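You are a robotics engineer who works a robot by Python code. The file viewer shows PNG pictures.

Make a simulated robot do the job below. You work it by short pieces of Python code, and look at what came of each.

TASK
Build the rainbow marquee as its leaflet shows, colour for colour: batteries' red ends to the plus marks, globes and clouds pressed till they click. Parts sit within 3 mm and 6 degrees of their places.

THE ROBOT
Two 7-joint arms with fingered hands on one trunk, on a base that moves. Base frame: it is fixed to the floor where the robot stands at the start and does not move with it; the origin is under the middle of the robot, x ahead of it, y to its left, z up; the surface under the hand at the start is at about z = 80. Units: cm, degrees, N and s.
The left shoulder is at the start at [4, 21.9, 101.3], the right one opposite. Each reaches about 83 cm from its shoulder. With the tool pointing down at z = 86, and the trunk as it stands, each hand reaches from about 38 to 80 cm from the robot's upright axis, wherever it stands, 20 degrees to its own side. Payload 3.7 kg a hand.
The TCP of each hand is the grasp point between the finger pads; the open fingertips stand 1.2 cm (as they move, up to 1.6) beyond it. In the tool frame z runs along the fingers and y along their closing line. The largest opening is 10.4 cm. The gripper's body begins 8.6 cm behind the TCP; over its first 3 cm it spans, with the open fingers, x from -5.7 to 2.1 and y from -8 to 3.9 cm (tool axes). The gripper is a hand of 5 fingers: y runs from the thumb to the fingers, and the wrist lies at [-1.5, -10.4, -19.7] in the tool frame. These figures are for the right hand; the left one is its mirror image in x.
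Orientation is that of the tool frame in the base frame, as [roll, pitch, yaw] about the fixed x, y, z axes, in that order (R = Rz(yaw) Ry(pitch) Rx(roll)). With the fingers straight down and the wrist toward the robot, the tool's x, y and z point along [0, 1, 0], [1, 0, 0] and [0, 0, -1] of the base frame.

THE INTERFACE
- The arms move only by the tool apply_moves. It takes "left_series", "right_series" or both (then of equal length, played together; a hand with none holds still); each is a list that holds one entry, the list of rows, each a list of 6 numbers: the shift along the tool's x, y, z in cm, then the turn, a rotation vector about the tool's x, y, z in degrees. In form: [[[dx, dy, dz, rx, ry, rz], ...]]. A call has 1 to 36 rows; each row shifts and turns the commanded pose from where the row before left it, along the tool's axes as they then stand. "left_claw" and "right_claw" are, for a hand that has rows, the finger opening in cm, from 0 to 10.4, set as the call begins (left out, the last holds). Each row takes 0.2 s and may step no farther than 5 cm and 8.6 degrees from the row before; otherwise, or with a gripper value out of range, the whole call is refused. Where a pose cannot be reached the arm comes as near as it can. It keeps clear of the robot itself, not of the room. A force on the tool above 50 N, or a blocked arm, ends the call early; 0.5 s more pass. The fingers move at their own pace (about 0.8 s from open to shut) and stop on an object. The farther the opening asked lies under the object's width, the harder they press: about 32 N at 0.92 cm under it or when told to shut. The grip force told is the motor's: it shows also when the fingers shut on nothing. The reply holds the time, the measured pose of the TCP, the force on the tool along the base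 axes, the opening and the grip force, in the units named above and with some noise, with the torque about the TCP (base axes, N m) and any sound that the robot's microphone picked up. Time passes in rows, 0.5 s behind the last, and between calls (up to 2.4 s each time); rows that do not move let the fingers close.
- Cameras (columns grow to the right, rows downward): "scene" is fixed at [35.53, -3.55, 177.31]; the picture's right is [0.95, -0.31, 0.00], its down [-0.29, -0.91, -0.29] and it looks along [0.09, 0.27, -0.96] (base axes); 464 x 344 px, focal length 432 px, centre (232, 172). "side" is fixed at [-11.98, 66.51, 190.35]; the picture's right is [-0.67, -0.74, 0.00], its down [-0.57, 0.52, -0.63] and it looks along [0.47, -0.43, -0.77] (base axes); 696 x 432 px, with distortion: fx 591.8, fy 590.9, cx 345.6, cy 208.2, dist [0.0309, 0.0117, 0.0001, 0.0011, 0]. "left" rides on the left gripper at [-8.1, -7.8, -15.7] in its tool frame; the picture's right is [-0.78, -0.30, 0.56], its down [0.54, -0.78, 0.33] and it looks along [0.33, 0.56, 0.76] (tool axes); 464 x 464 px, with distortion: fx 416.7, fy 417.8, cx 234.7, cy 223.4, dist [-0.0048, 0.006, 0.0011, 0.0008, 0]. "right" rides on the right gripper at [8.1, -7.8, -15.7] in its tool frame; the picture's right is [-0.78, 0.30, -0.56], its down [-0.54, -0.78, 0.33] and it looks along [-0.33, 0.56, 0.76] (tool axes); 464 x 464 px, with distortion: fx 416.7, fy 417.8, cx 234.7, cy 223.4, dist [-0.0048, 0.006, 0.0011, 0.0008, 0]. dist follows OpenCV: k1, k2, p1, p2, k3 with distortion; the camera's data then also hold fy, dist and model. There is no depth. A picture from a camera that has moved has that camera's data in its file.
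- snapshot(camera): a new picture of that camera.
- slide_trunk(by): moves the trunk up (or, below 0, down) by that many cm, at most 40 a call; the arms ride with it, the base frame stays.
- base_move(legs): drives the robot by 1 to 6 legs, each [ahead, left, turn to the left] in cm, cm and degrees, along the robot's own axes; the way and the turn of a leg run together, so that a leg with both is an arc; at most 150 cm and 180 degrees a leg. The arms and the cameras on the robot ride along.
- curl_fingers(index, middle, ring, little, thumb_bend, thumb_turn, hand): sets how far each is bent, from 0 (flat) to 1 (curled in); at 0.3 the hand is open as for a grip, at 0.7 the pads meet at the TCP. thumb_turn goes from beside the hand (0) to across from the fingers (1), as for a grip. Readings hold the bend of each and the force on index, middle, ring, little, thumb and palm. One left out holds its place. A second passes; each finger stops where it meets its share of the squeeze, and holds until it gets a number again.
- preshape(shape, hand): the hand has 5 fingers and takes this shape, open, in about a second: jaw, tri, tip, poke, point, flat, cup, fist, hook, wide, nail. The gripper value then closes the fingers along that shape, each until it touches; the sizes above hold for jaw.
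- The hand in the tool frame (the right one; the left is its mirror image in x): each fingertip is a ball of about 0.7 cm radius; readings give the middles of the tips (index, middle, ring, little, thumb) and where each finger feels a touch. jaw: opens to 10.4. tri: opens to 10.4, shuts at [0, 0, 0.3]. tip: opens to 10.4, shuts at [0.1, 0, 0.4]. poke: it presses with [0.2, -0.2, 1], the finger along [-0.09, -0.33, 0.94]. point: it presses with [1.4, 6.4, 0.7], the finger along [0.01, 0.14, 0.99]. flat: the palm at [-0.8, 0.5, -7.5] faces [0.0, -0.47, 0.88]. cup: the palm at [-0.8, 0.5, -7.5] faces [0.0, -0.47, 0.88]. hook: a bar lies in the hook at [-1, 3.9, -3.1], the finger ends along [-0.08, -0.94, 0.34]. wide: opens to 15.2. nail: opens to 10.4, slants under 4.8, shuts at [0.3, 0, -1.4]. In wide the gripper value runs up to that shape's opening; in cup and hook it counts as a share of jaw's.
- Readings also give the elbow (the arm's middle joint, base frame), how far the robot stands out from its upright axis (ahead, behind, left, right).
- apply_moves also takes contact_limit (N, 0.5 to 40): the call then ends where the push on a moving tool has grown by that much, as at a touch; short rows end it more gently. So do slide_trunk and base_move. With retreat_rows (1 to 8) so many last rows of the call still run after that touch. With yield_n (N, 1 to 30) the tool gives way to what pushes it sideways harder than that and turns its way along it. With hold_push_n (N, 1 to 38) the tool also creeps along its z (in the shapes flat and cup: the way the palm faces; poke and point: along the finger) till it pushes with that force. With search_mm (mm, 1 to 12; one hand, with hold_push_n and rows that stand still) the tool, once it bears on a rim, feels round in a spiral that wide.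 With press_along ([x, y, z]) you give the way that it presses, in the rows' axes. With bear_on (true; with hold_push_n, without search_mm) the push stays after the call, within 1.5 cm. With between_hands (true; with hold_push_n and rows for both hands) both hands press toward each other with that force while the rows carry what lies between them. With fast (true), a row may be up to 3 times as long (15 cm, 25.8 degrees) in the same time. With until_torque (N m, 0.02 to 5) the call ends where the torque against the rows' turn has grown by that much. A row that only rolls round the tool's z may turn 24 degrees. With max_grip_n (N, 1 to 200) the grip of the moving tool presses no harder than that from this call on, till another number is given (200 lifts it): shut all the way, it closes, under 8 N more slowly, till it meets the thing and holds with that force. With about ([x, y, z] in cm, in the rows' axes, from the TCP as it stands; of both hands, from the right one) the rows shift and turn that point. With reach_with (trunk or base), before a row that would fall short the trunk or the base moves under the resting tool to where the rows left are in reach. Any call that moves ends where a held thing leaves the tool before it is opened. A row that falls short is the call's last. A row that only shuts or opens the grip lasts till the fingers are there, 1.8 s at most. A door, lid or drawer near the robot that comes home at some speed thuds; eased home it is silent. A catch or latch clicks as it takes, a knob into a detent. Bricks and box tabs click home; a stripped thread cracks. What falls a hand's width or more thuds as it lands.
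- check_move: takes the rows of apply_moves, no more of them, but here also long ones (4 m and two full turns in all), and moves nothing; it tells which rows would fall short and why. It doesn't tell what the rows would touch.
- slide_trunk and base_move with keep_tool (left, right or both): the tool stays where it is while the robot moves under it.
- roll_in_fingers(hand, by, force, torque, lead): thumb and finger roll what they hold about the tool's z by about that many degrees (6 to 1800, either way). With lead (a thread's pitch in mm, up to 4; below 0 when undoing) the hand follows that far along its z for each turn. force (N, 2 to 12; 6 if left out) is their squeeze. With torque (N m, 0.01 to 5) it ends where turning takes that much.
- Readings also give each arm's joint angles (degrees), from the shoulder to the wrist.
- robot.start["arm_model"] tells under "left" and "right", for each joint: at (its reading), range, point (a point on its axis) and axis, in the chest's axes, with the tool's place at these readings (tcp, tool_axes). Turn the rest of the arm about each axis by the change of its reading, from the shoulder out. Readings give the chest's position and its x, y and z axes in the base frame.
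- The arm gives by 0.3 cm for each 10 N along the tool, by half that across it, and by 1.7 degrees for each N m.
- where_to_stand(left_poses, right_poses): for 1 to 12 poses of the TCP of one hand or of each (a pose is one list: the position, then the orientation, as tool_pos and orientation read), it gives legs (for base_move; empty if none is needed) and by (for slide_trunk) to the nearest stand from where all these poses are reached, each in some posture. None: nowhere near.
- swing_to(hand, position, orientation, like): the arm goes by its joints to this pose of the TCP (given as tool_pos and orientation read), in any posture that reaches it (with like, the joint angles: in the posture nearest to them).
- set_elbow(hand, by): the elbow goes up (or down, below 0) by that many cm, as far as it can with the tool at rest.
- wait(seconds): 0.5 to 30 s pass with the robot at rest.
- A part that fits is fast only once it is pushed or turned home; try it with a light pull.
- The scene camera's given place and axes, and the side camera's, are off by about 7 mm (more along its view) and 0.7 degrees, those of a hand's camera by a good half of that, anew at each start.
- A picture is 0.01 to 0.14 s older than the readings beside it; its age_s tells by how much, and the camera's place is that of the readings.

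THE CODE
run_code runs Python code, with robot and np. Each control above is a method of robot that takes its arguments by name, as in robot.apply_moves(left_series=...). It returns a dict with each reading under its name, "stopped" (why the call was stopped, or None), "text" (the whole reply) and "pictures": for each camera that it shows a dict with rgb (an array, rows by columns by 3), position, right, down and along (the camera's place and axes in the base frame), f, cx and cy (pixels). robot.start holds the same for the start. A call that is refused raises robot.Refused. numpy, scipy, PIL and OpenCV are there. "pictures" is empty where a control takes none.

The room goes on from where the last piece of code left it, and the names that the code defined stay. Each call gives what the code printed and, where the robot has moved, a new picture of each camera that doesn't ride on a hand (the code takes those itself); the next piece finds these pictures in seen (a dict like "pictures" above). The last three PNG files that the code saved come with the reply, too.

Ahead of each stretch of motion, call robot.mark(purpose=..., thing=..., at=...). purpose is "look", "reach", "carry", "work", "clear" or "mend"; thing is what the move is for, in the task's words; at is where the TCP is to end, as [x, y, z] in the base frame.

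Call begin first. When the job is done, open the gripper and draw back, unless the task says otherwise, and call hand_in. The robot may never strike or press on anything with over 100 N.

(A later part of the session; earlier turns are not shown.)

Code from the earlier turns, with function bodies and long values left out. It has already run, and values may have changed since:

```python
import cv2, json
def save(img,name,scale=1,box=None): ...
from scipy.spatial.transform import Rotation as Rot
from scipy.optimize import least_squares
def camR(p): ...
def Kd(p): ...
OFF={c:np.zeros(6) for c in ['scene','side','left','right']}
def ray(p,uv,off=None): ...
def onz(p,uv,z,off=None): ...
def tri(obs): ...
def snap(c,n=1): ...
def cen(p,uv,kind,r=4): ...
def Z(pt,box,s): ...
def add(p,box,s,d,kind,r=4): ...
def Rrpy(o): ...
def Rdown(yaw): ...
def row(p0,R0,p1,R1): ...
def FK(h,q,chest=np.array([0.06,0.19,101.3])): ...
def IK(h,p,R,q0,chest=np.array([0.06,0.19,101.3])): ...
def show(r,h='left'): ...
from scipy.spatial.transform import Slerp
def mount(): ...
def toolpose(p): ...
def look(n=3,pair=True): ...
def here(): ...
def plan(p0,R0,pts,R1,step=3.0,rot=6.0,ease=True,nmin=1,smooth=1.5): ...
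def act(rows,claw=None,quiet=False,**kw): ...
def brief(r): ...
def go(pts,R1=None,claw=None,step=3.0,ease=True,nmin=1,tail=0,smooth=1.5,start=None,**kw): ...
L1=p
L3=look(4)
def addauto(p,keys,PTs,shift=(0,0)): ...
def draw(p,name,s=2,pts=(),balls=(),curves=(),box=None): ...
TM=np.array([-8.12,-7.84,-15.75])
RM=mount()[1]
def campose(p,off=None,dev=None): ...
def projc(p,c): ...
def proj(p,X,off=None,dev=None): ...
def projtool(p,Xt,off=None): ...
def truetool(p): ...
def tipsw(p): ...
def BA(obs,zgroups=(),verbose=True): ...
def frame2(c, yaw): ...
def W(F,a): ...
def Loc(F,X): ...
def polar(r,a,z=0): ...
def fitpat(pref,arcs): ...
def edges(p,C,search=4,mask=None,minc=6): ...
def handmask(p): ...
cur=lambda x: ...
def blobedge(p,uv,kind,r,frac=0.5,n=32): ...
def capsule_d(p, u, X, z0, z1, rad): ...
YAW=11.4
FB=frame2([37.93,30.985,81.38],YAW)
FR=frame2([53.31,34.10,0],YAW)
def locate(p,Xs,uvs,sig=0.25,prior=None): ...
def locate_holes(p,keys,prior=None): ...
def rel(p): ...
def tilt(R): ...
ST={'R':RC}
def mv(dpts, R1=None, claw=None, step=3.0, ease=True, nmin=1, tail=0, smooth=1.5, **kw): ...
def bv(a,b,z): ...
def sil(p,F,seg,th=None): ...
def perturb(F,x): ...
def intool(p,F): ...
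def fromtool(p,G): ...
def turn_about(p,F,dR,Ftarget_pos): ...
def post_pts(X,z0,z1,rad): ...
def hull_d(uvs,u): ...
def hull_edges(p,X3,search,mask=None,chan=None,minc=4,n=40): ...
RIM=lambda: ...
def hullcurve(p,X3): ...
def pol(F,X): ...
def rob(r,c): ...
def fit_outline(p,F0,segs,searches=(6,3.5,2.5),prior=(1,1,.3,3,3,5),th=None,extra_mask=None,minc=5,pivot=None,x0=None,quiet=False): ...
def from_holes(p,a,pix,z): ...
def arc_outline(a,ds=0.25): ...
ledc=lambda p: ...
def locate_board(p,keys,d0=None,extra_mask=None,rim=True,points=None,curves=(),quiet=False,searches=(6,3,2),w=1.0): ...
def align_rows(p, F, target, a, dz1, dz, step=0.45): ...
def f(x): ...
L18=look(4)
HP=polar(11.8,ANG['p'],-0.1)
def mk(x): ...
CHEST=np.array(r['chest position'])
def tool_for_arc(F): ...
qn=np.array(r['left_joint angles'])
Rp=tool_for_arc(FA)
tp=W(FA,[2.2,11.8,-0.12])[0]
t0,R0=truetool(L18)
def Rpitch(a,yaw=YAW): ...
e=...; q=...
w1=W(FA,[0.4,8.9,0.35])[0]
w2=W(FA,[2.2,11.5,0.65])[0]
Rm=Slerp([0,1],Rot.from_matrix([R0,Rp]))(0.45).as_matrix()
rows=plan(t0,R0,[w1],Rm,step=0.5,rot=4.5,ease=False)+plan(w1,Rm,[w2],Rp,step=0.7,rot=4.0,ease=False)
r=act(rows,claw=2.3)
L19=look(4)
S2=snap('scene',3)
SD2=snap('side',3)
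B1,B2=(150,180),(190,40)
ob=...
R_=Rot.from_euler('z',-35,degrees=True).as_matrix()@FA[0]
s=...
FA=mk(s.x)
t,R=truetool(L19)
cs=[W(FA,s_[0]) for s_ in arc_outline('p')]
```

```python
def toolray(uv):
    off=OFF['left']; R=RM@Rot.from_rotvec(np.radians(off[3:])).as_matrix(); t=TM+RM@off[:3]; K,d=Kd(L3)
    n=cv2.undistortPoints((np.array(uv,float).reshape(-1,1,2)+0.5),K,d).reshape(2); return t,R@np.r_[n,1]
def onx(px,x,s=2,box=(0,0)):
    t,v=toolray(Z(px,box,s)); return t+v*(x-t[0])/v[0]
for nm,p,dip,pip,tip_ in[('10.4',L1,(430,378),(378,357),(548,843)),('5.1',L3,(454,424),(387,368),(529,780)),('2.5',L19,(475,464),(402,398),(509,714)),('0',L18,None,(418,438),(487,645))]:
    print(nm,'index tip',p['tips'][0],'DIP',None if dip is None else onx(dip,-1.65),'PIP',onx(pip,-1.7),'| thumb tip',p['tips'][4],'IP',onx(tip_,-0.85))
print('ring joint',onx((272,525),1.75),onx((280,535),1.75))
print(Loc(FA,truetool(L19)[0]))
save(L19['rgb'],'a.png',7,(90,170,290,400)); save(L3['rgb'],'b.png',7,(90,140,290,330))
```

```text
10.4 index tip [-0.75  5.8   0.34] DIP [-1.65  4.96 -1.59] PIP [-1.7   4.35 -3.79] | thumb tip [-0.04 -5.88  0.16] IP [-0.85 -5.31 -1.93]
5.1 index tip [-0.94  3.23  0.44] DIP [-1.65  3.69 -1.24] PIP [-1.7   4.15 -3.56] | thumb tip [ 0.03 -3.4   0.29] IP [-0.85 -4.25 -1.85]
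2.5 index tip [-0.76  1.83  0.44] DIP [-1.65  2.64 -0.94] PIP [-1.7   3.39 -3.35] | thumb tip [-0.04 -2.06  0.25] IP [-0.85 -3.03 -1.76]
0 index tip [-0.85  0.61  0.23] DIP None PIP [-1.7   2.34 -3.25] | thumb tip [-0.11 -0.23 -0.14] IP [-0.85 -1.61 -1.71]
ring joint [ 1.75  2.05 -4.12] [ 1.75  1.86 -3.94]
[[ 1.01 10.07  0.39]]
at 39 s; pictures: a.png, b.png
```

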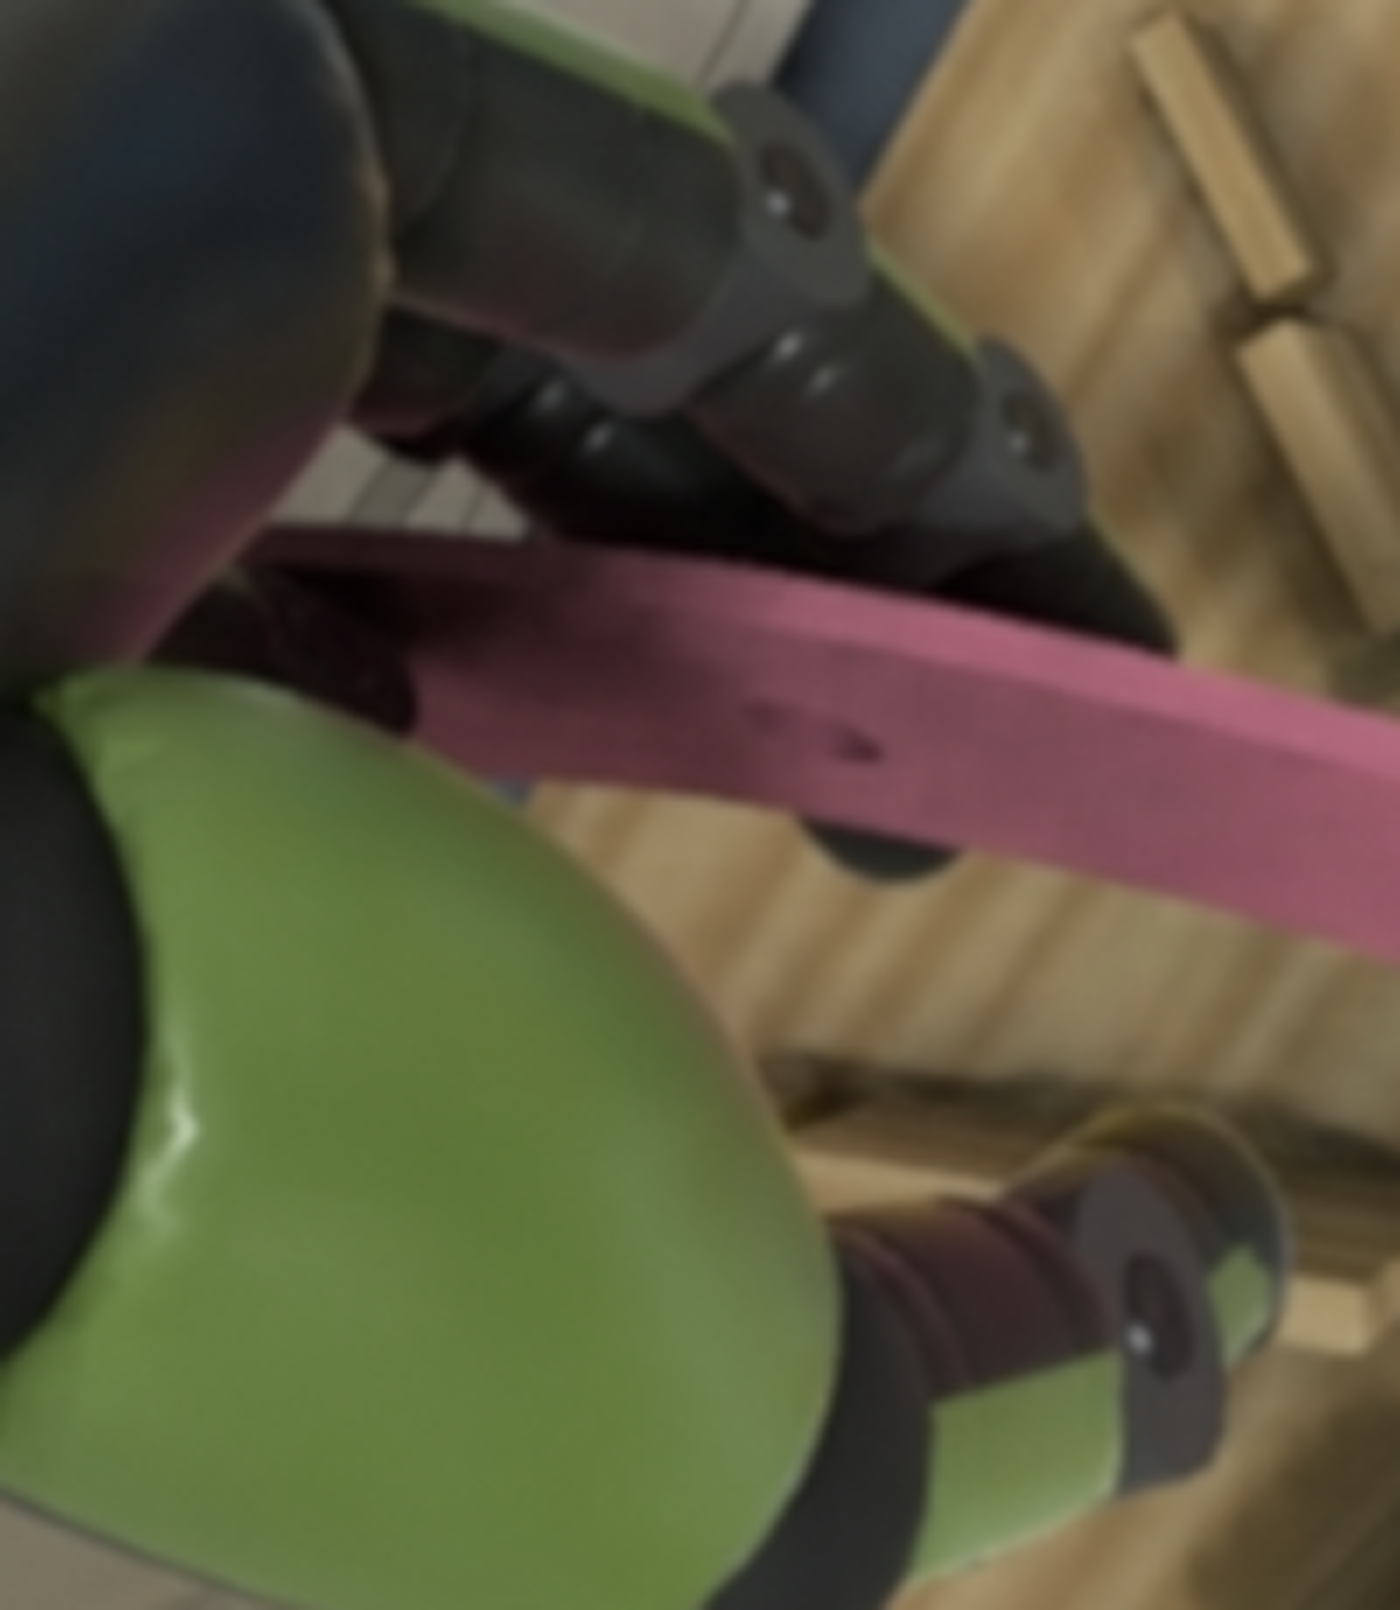

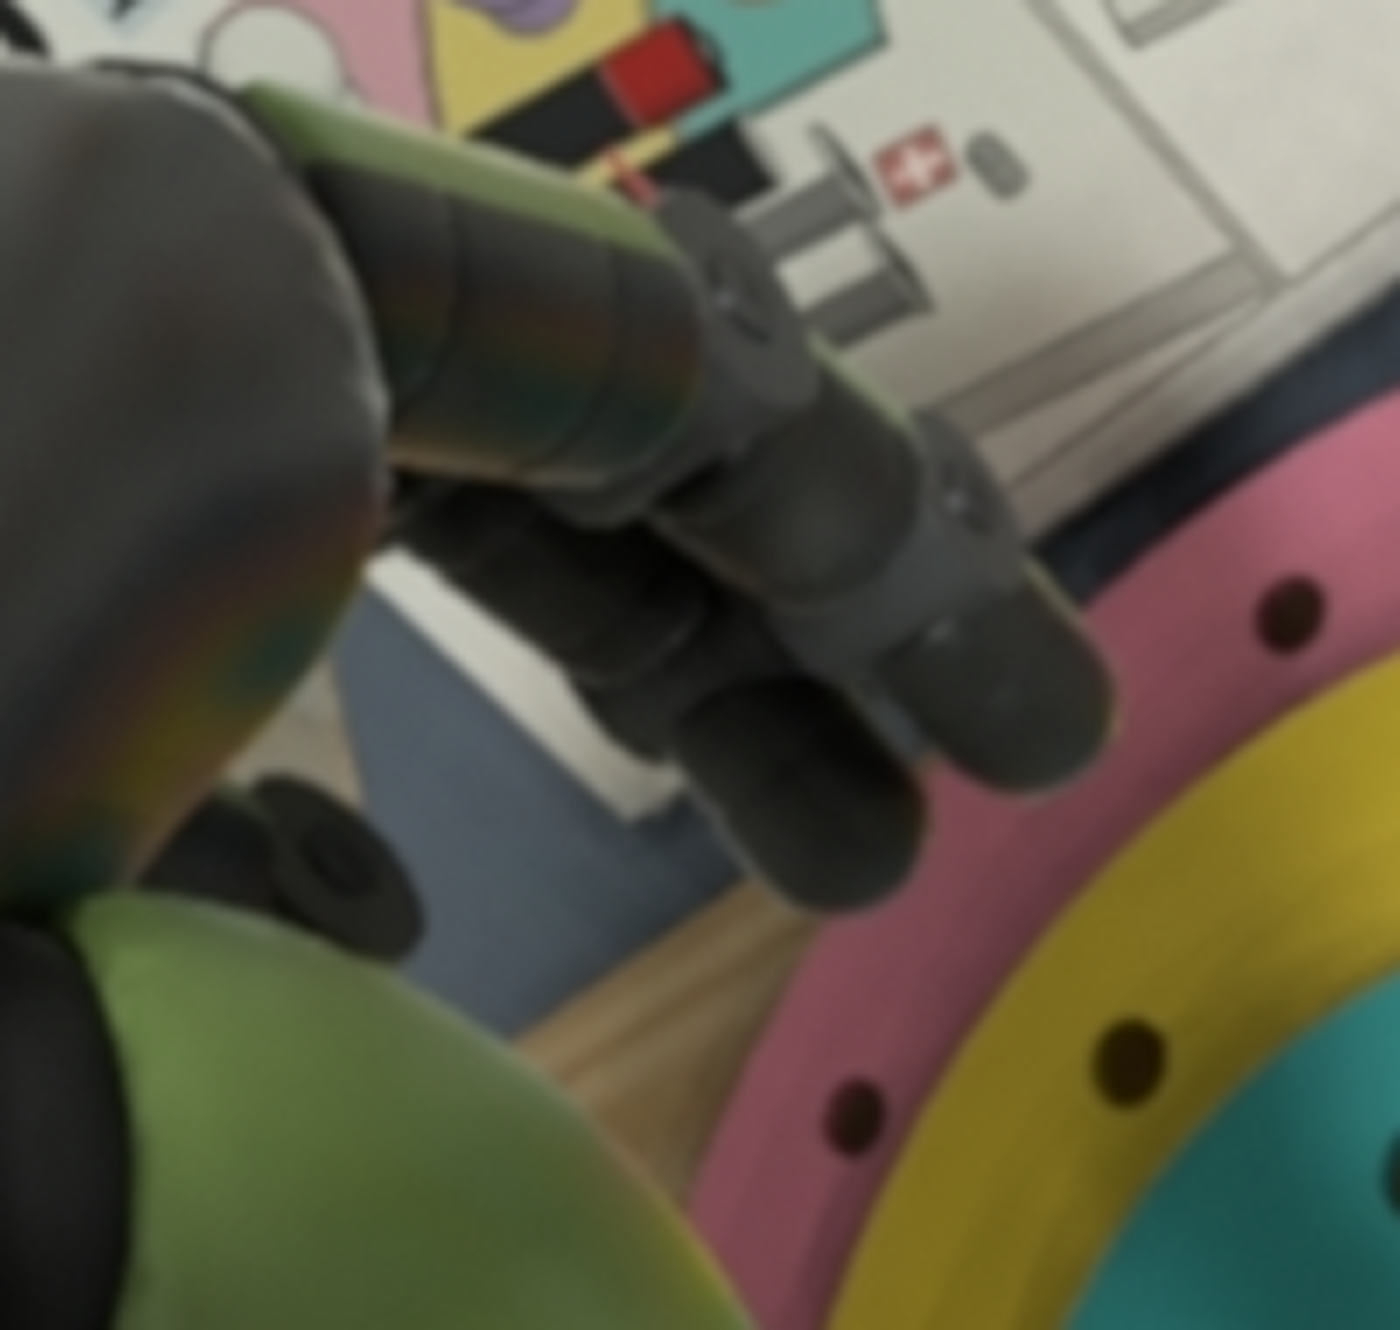

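```python
G=intool(L19,FA)
robot.mark(purpose='mend',thing='pink arc',at=list(rel(L19)[0]+[0,0,3.8]))
r=mv([0,0,3.8],step=0.9)
L20=look(4); L20['dev']=np.zeros(6); S2=snap('scene',3); SD2=snap('side',3)
FA=fromtool(L20,G); cs=[W(FA,s_[0]) for s_ in arc_outline('p')]
draw(L20,'c.png',2,curves=cs,balls=[(X,0.7) for X in tipsw(L20)[[0,1,4]]]); draw(S2,'a.png',6,box=(190,40,350,200),curves=cs); draw(SD2,'b.png',6,box=(150,180,330,345),curves=cs)
```

```text
t 41.0 stop None pos [58.54, 33.19, 94.75] [-159.1, 0.0, 75.9] F [0.0, 0.0, -0.2] T [-0.02, 0.0, 0.0] w 2.55 g 0.1 [0.0, 0.3, 0.1, 0.0, 0.1, 0.0] {"left joints allow a turn about the tool's z of": [40.0, -110.0]}
at 41 s; pictures: scene, side, c.png, a.png, b.png
```

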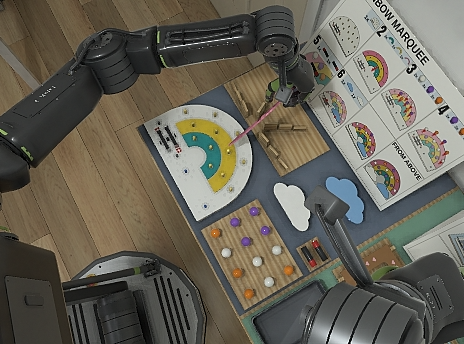

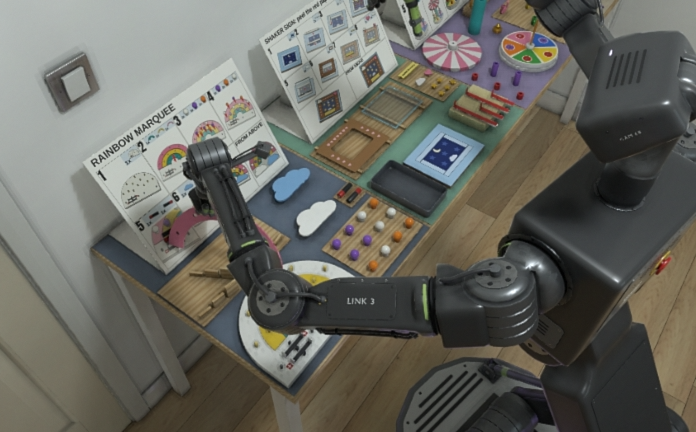

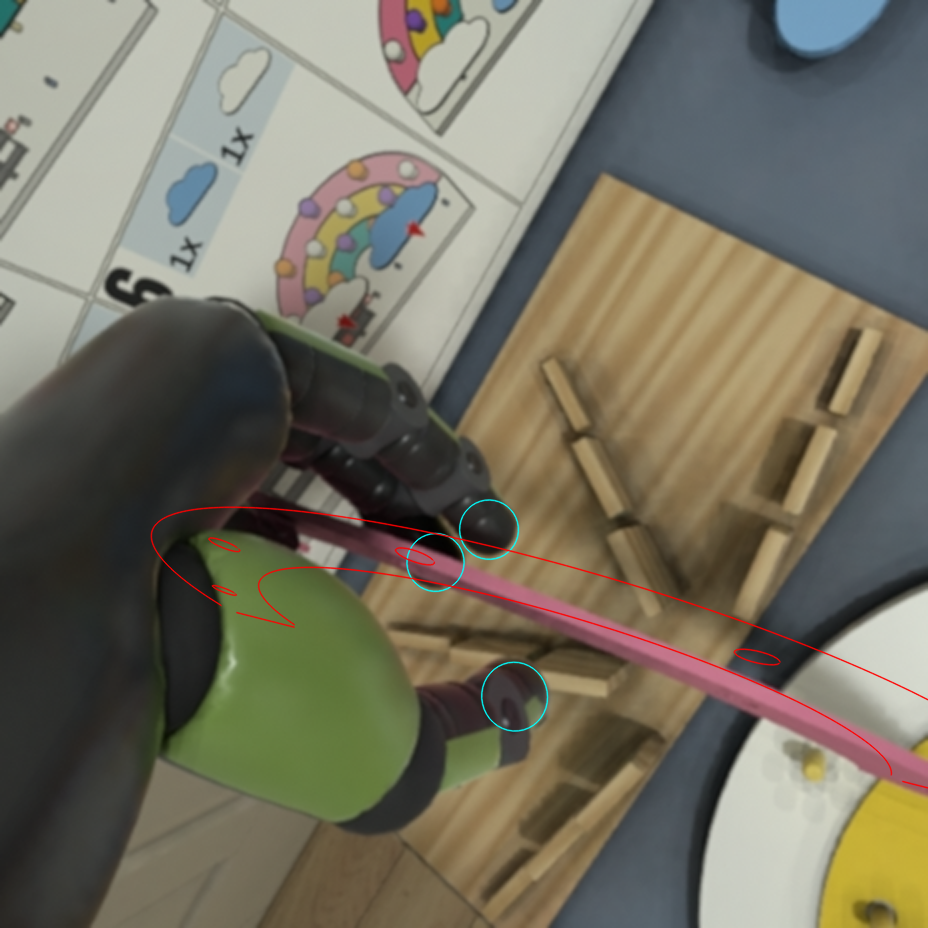

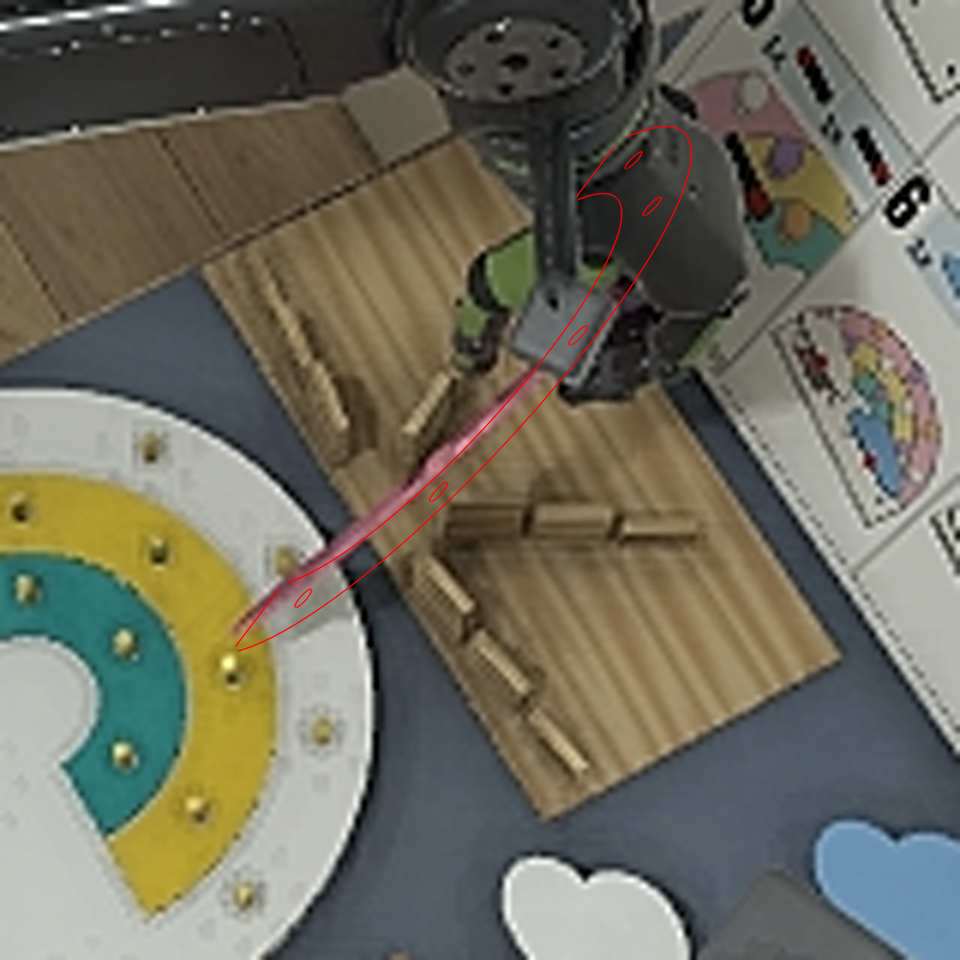

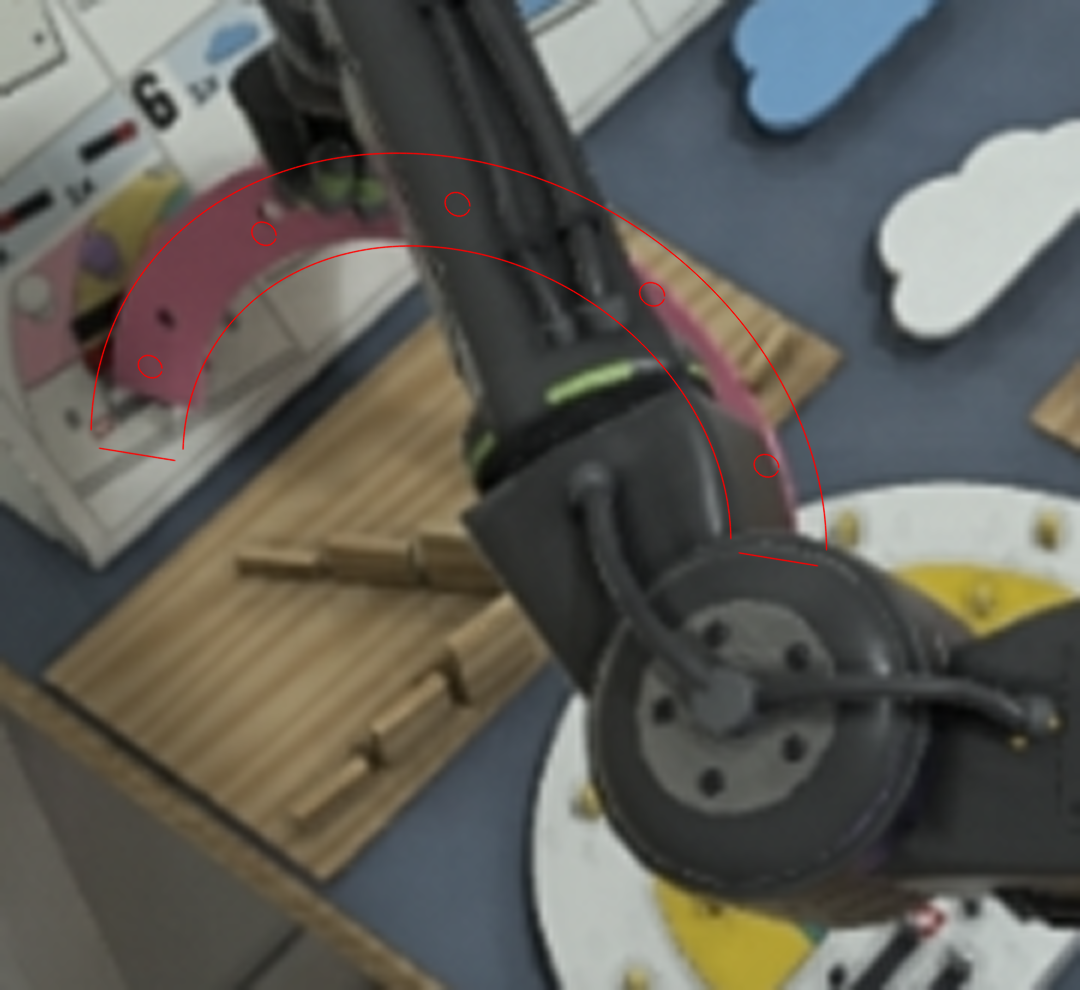

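```python
L21=look(2); L21['dev']=np.zeros(6); S2=snap('scene',2); SD2=snap('side',2)
draw(L21,'c.png',2,balls=[(X,0.7) for X in tipsw(L21)[[0,1,4]]]); draw(S2,'a.png',6,box=(190,40,350,200)); draw(SD2,'b.png',6,box=(150,180,330,345))
```

```text
at 41 s; pictures: c.png, a.png, b.png
```

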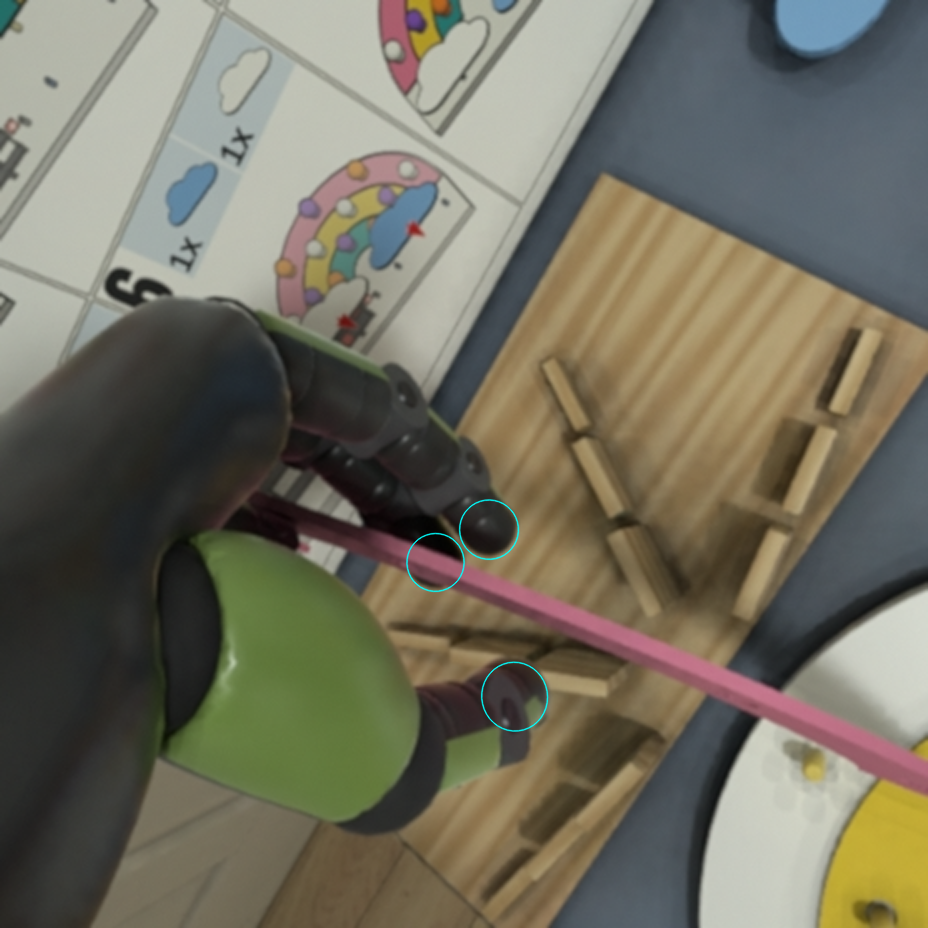

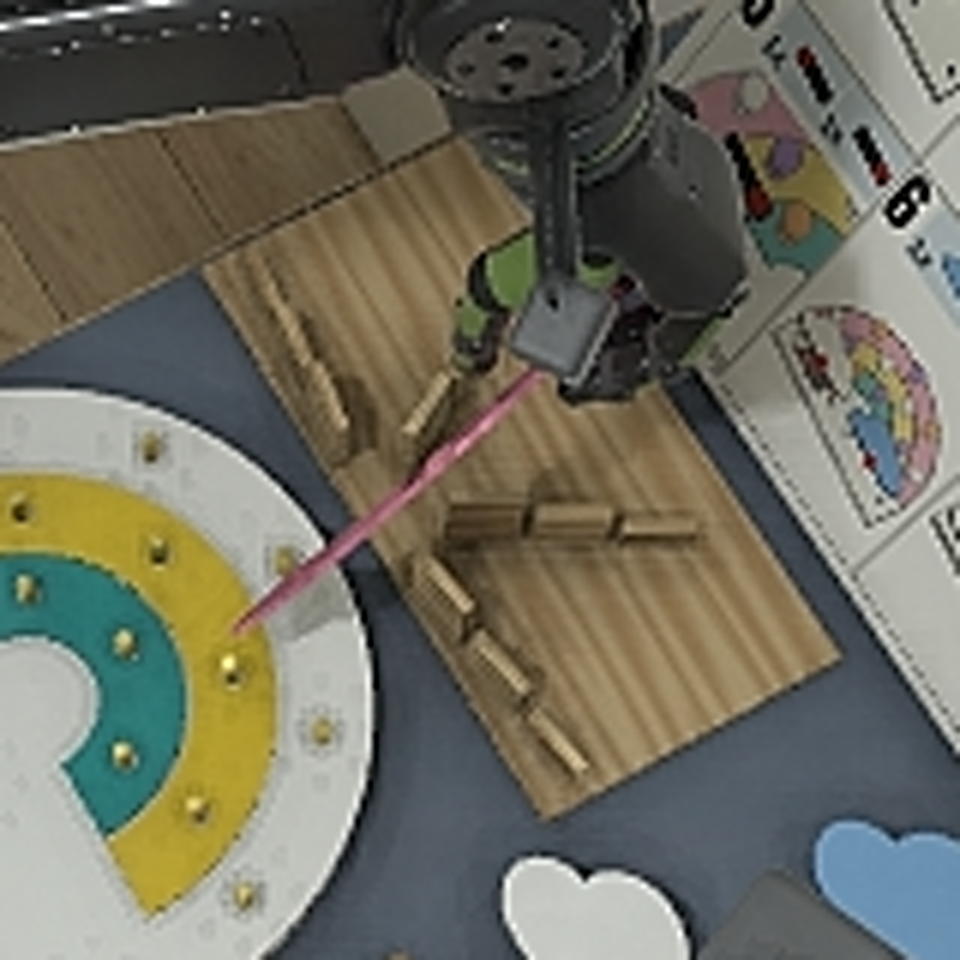

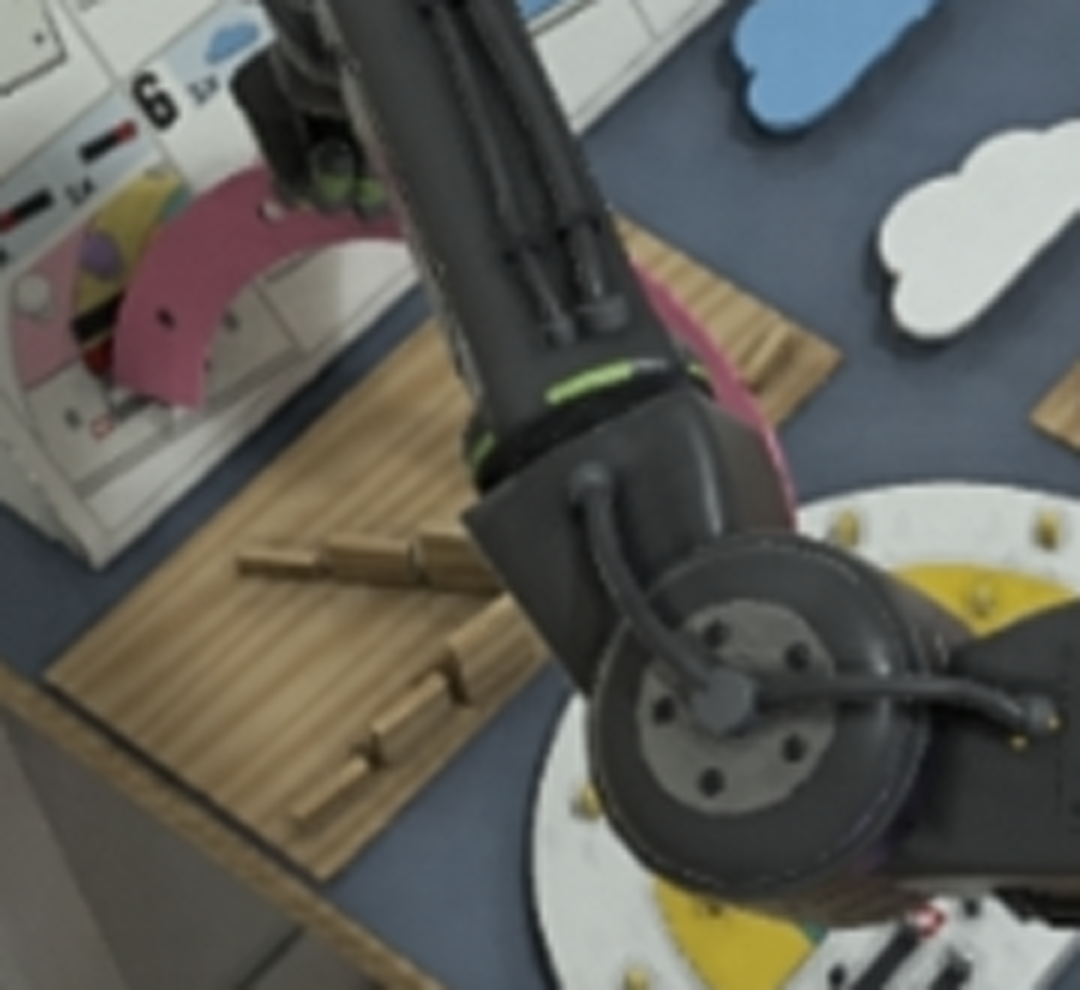

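```python
def fit_multi(F0,pics,segs,ob=(),searches=(4,2.5,2),masks=None,minc=8):
    x=np.zeros(6); pv=W(F0,[0,8,0])[0]
    def pert(x):
        D=Rot.from_rotvec(np.radians(x[3:6])).as_matrix(); return (D@F0[0],pv+D@(F0[1]-pv)+x[:3])
    for sr in searches:
        F=pert(x); E=[]
        for p in pics:
            im=p['rgbf']; pk=((im[...,0]-im[...,1]>25)&(im[...,2]-im[...,1]>3)).astype(np.uint8); m=1-cv2.dilate(pk,np.ones((5,5),np.uint8))
            if p['name']=='left': m=m|handmask(p)
            for seg in segs:
                q=sil(p,F,seg,0.3); i,u,n=edges(p,W(F,q),sr,m,minc)
                if len(i): E.append((p,q[i],u,n))
        f=lambda x:np.concatenate([rob(((proj(p,W(pert(x),q))-u)*n).sum(1),0.6) for p,q,u,n in E]+[proj(p,W(pert(x),a))[0]-u for p,a,u in ob]+[x/np.array([2,2,2,10,10,10])])
        s=least_squares(f,x); x=s.x
    print('multi',[(p['name'],len(q)) for p,q,u,n in E],np.median(np.abs(s.fun)).round(2),x); return pert(x)
ob=[(SD2,HP[0],Z((166,319),B1,6)),(SD2,HP[1],Z((272,210),B1,6)),(SD2,[-13.55,0,0],Z((116,385),B1,6)),(SD2,[-10.05,0,0],Z((202,408),B1,6)),
(S2,[13.55,0,0],Z((233,637),B2,6)),(L21,[10.05,0,0],Z((858,768),(0,0),2)),(L21,HP[3],Z((752,706),(0,0),2)),(L21,HP[2],Z((400,560),(0,0),2))]
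s=least_squares(lambda x:np.concatenate([proj(p,W(mk(x),a))[0]-u for p,a,u in ob]),np.r_[FA[1],Rot.from_matrix(FA[0]@FR[0].T).as_rotvec()],loss='soft_l1'); print(s.fun.round(1))
FA=fit_multi(mk(s.x),[S2,SD2,L21],arc_outline('p')[:4],ob[:5])
def rep(FA,p,F=FR):
    print('centre',Loc(F,FA[1]),'axes\n',F[0].T@FA[0]); print('corners',Loc(F,W(FA,[[-13.55,0,0],[-10.05,0,0],[10.05,0,0],[13.55,0,0],[0,10.05,0],[0,13.55,0]])).round(2).tolist())
    t,R=truetool(p); print('axes in tool\n',R.T@FA[0],'TCP',Loc(F,t),'tips in arc frame',Loc(FA,tipsw(p)).round(2).tolist())
rep(FA,L21)
cs=[W(FA,s_[0]) for s_ in arc_outline('p')]
draw(L21,'c.png',2,curves=cs); draw(S2,'a.png',5,box=(190,40,350,200),curves=cs); draw(SD2,'b.png',5,box=(150,180,330,345),curves=cs)
```

```text
[ 0.3 -0.9 -0.3 -0.5 -0.3 -0.9 -0.4 -0.5 -0.5 -0.7  1.1  0.4 -7.3 -3.5  1.5  3.8]
multi [('scene', 62), ('scene', 57), ('scene', 9), ('side', 88), ('side', 51), ('side', 11), ('left', 40), ('left', 60), ('left', 7)] 0.24 [ 0.12  0.07 -0.47  0.59  0.37 -0.36]
centre [[-1.44  5.22 84.86]] axes
 [[ 0.29  0.32 -0.9 ]
 [-0.96  0.1  -0.27]
 [ 0.    0.94  0.33]]
corners [[-5.37, 18.19, 84.8], [-4.36, 14.84, 84.82], [1.47, -4.4, 84.9], [2.49, -7.75, 84.91], [1.73, 6.22, 94.34], [2.83, 6.57, 97.65]]
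axes in tool
 [[-0.68 -0.24  0.7 ]
 [-0.69 -0.13 -0.71]
 [ 0.26 -0.96 -0.08]] TCP [[ 2.01  4.91 94.79]] tips in arc frame [[0.7, 9.96, -1.62], [-0.46, 9.55, -0.5], [-1.3, 15.25, 2.95], [-2.17, 15.79, 3.8], [2.85, 10.46, 1.66]]
at 41 s; pictures: c.png, a.png, b.png
```

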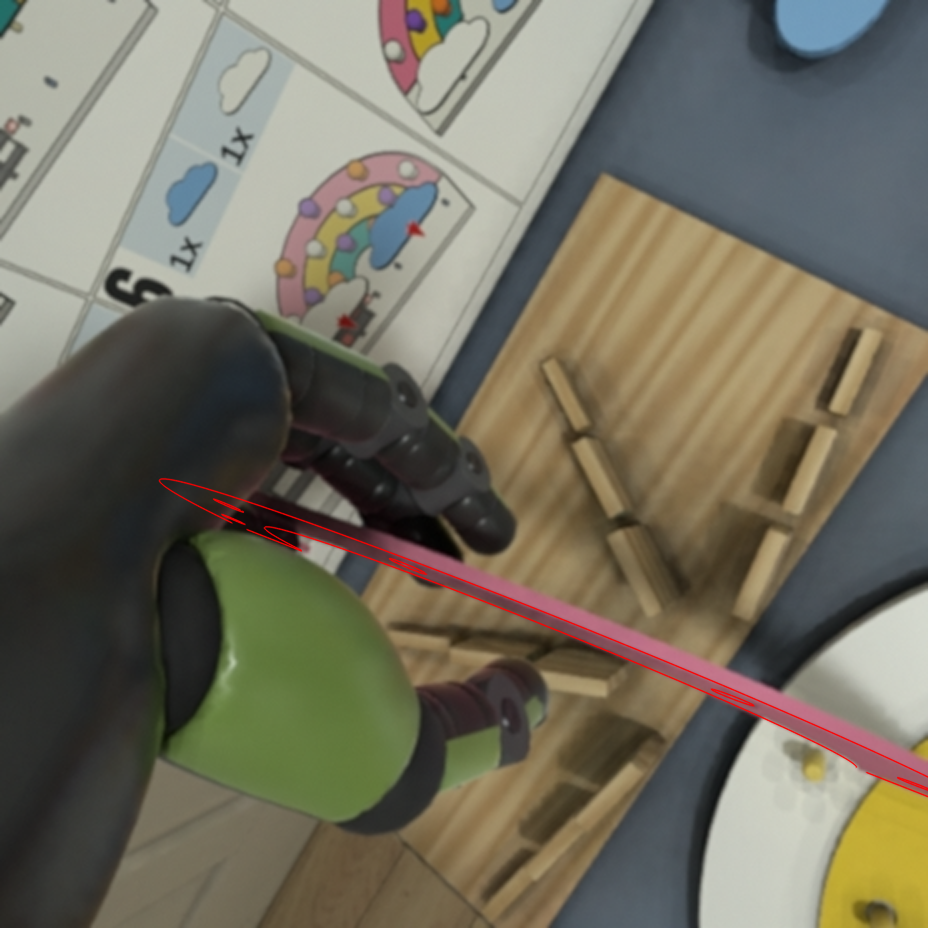

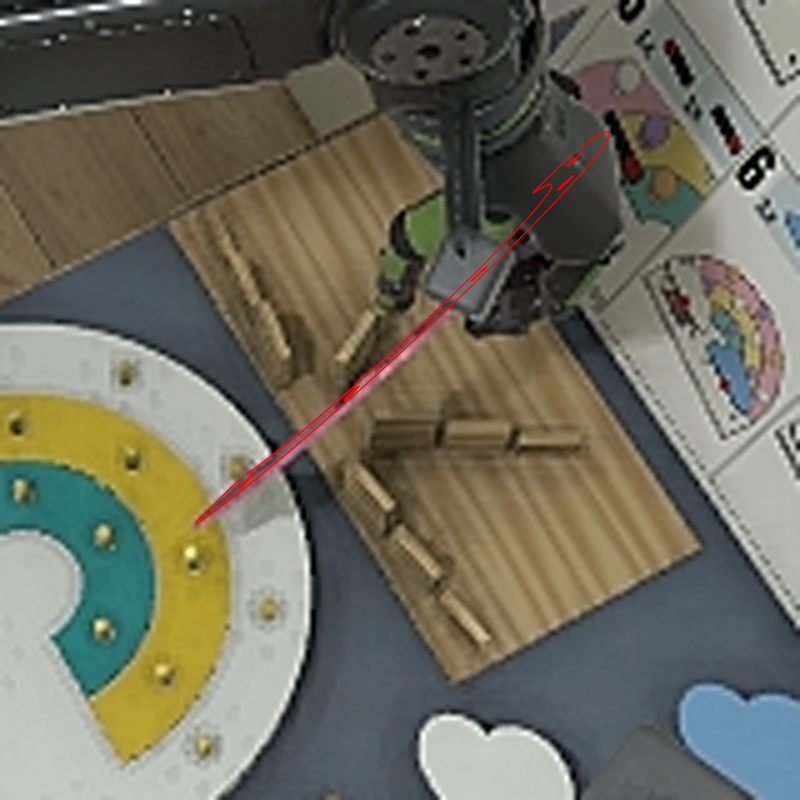

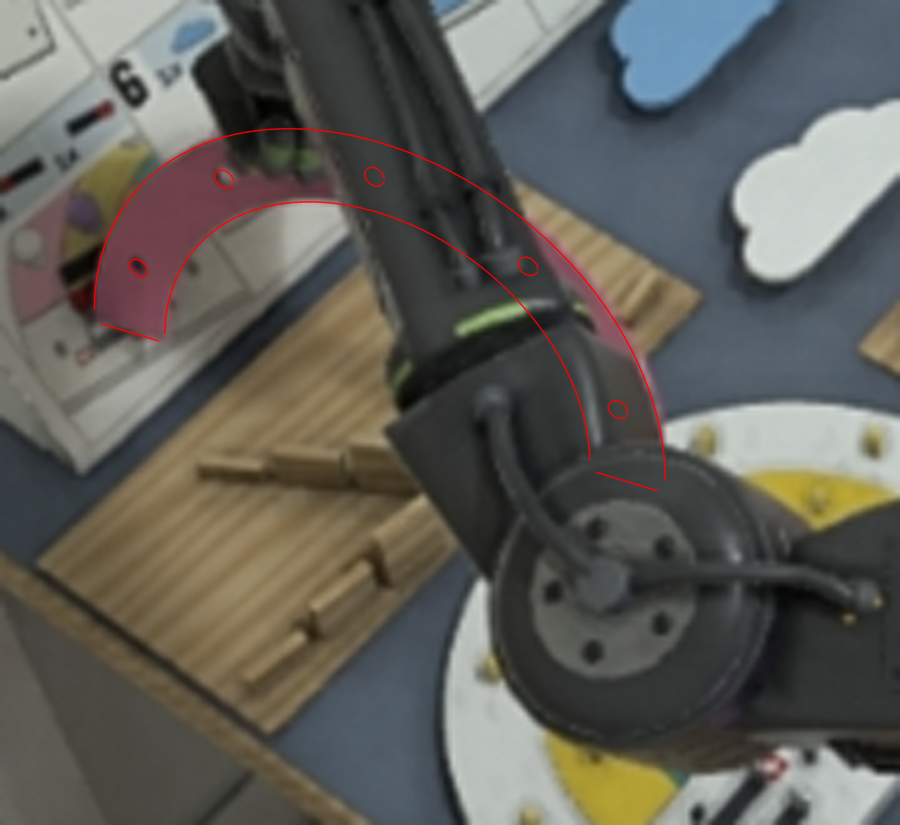

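```python
r=act([[0.]*6]*6,claw=0,max_grip_n=4); print(r['left_fingertips'])
L22=look(3); L22['dev']=np.zeros(6); S2=snap('scene',2); SD2=snap('side',2)
draw(L22,'c.png',2,balls=[(X,0.7) for X in tipsw(L22)[[0,1,4]]]); draw(S2,'a.png',6,box=(190,40,350,200)); draw(SD2,'b.png',6,box=(150,180,330,345))
```

```text
t 43.7 stop None pos [58.43, 33.11, 94.84] [-159.1, 0.0, 75.8] F [-1.0, 1.0, 0.5] T [-0.02, 0.0, -0.01] w 0.14 g 3.7 [1.9, 0.7, 0.2, 0.0, 2.3, 0.0] {'left_mean force': [0.1, 0.07, 0.04], 'left_touch': [[-0.57, 0.06, 0.29], [0.87, 1.27, -0.45], None, None, [-0.41, -0.1, 0.3]], "left joints allow a turn about the tool's z of": [40.0, -110.0]}
[[-1.01, 0.55, 0.4], [0.92, 1.04, 0.43], [2.5, -0.64, -6.21], [3.6, -0.82, -6.7], [-0.09, -0.63, 0.21]]
at 44 s; pictures: scene, side, c.png, a.png, b.png
```

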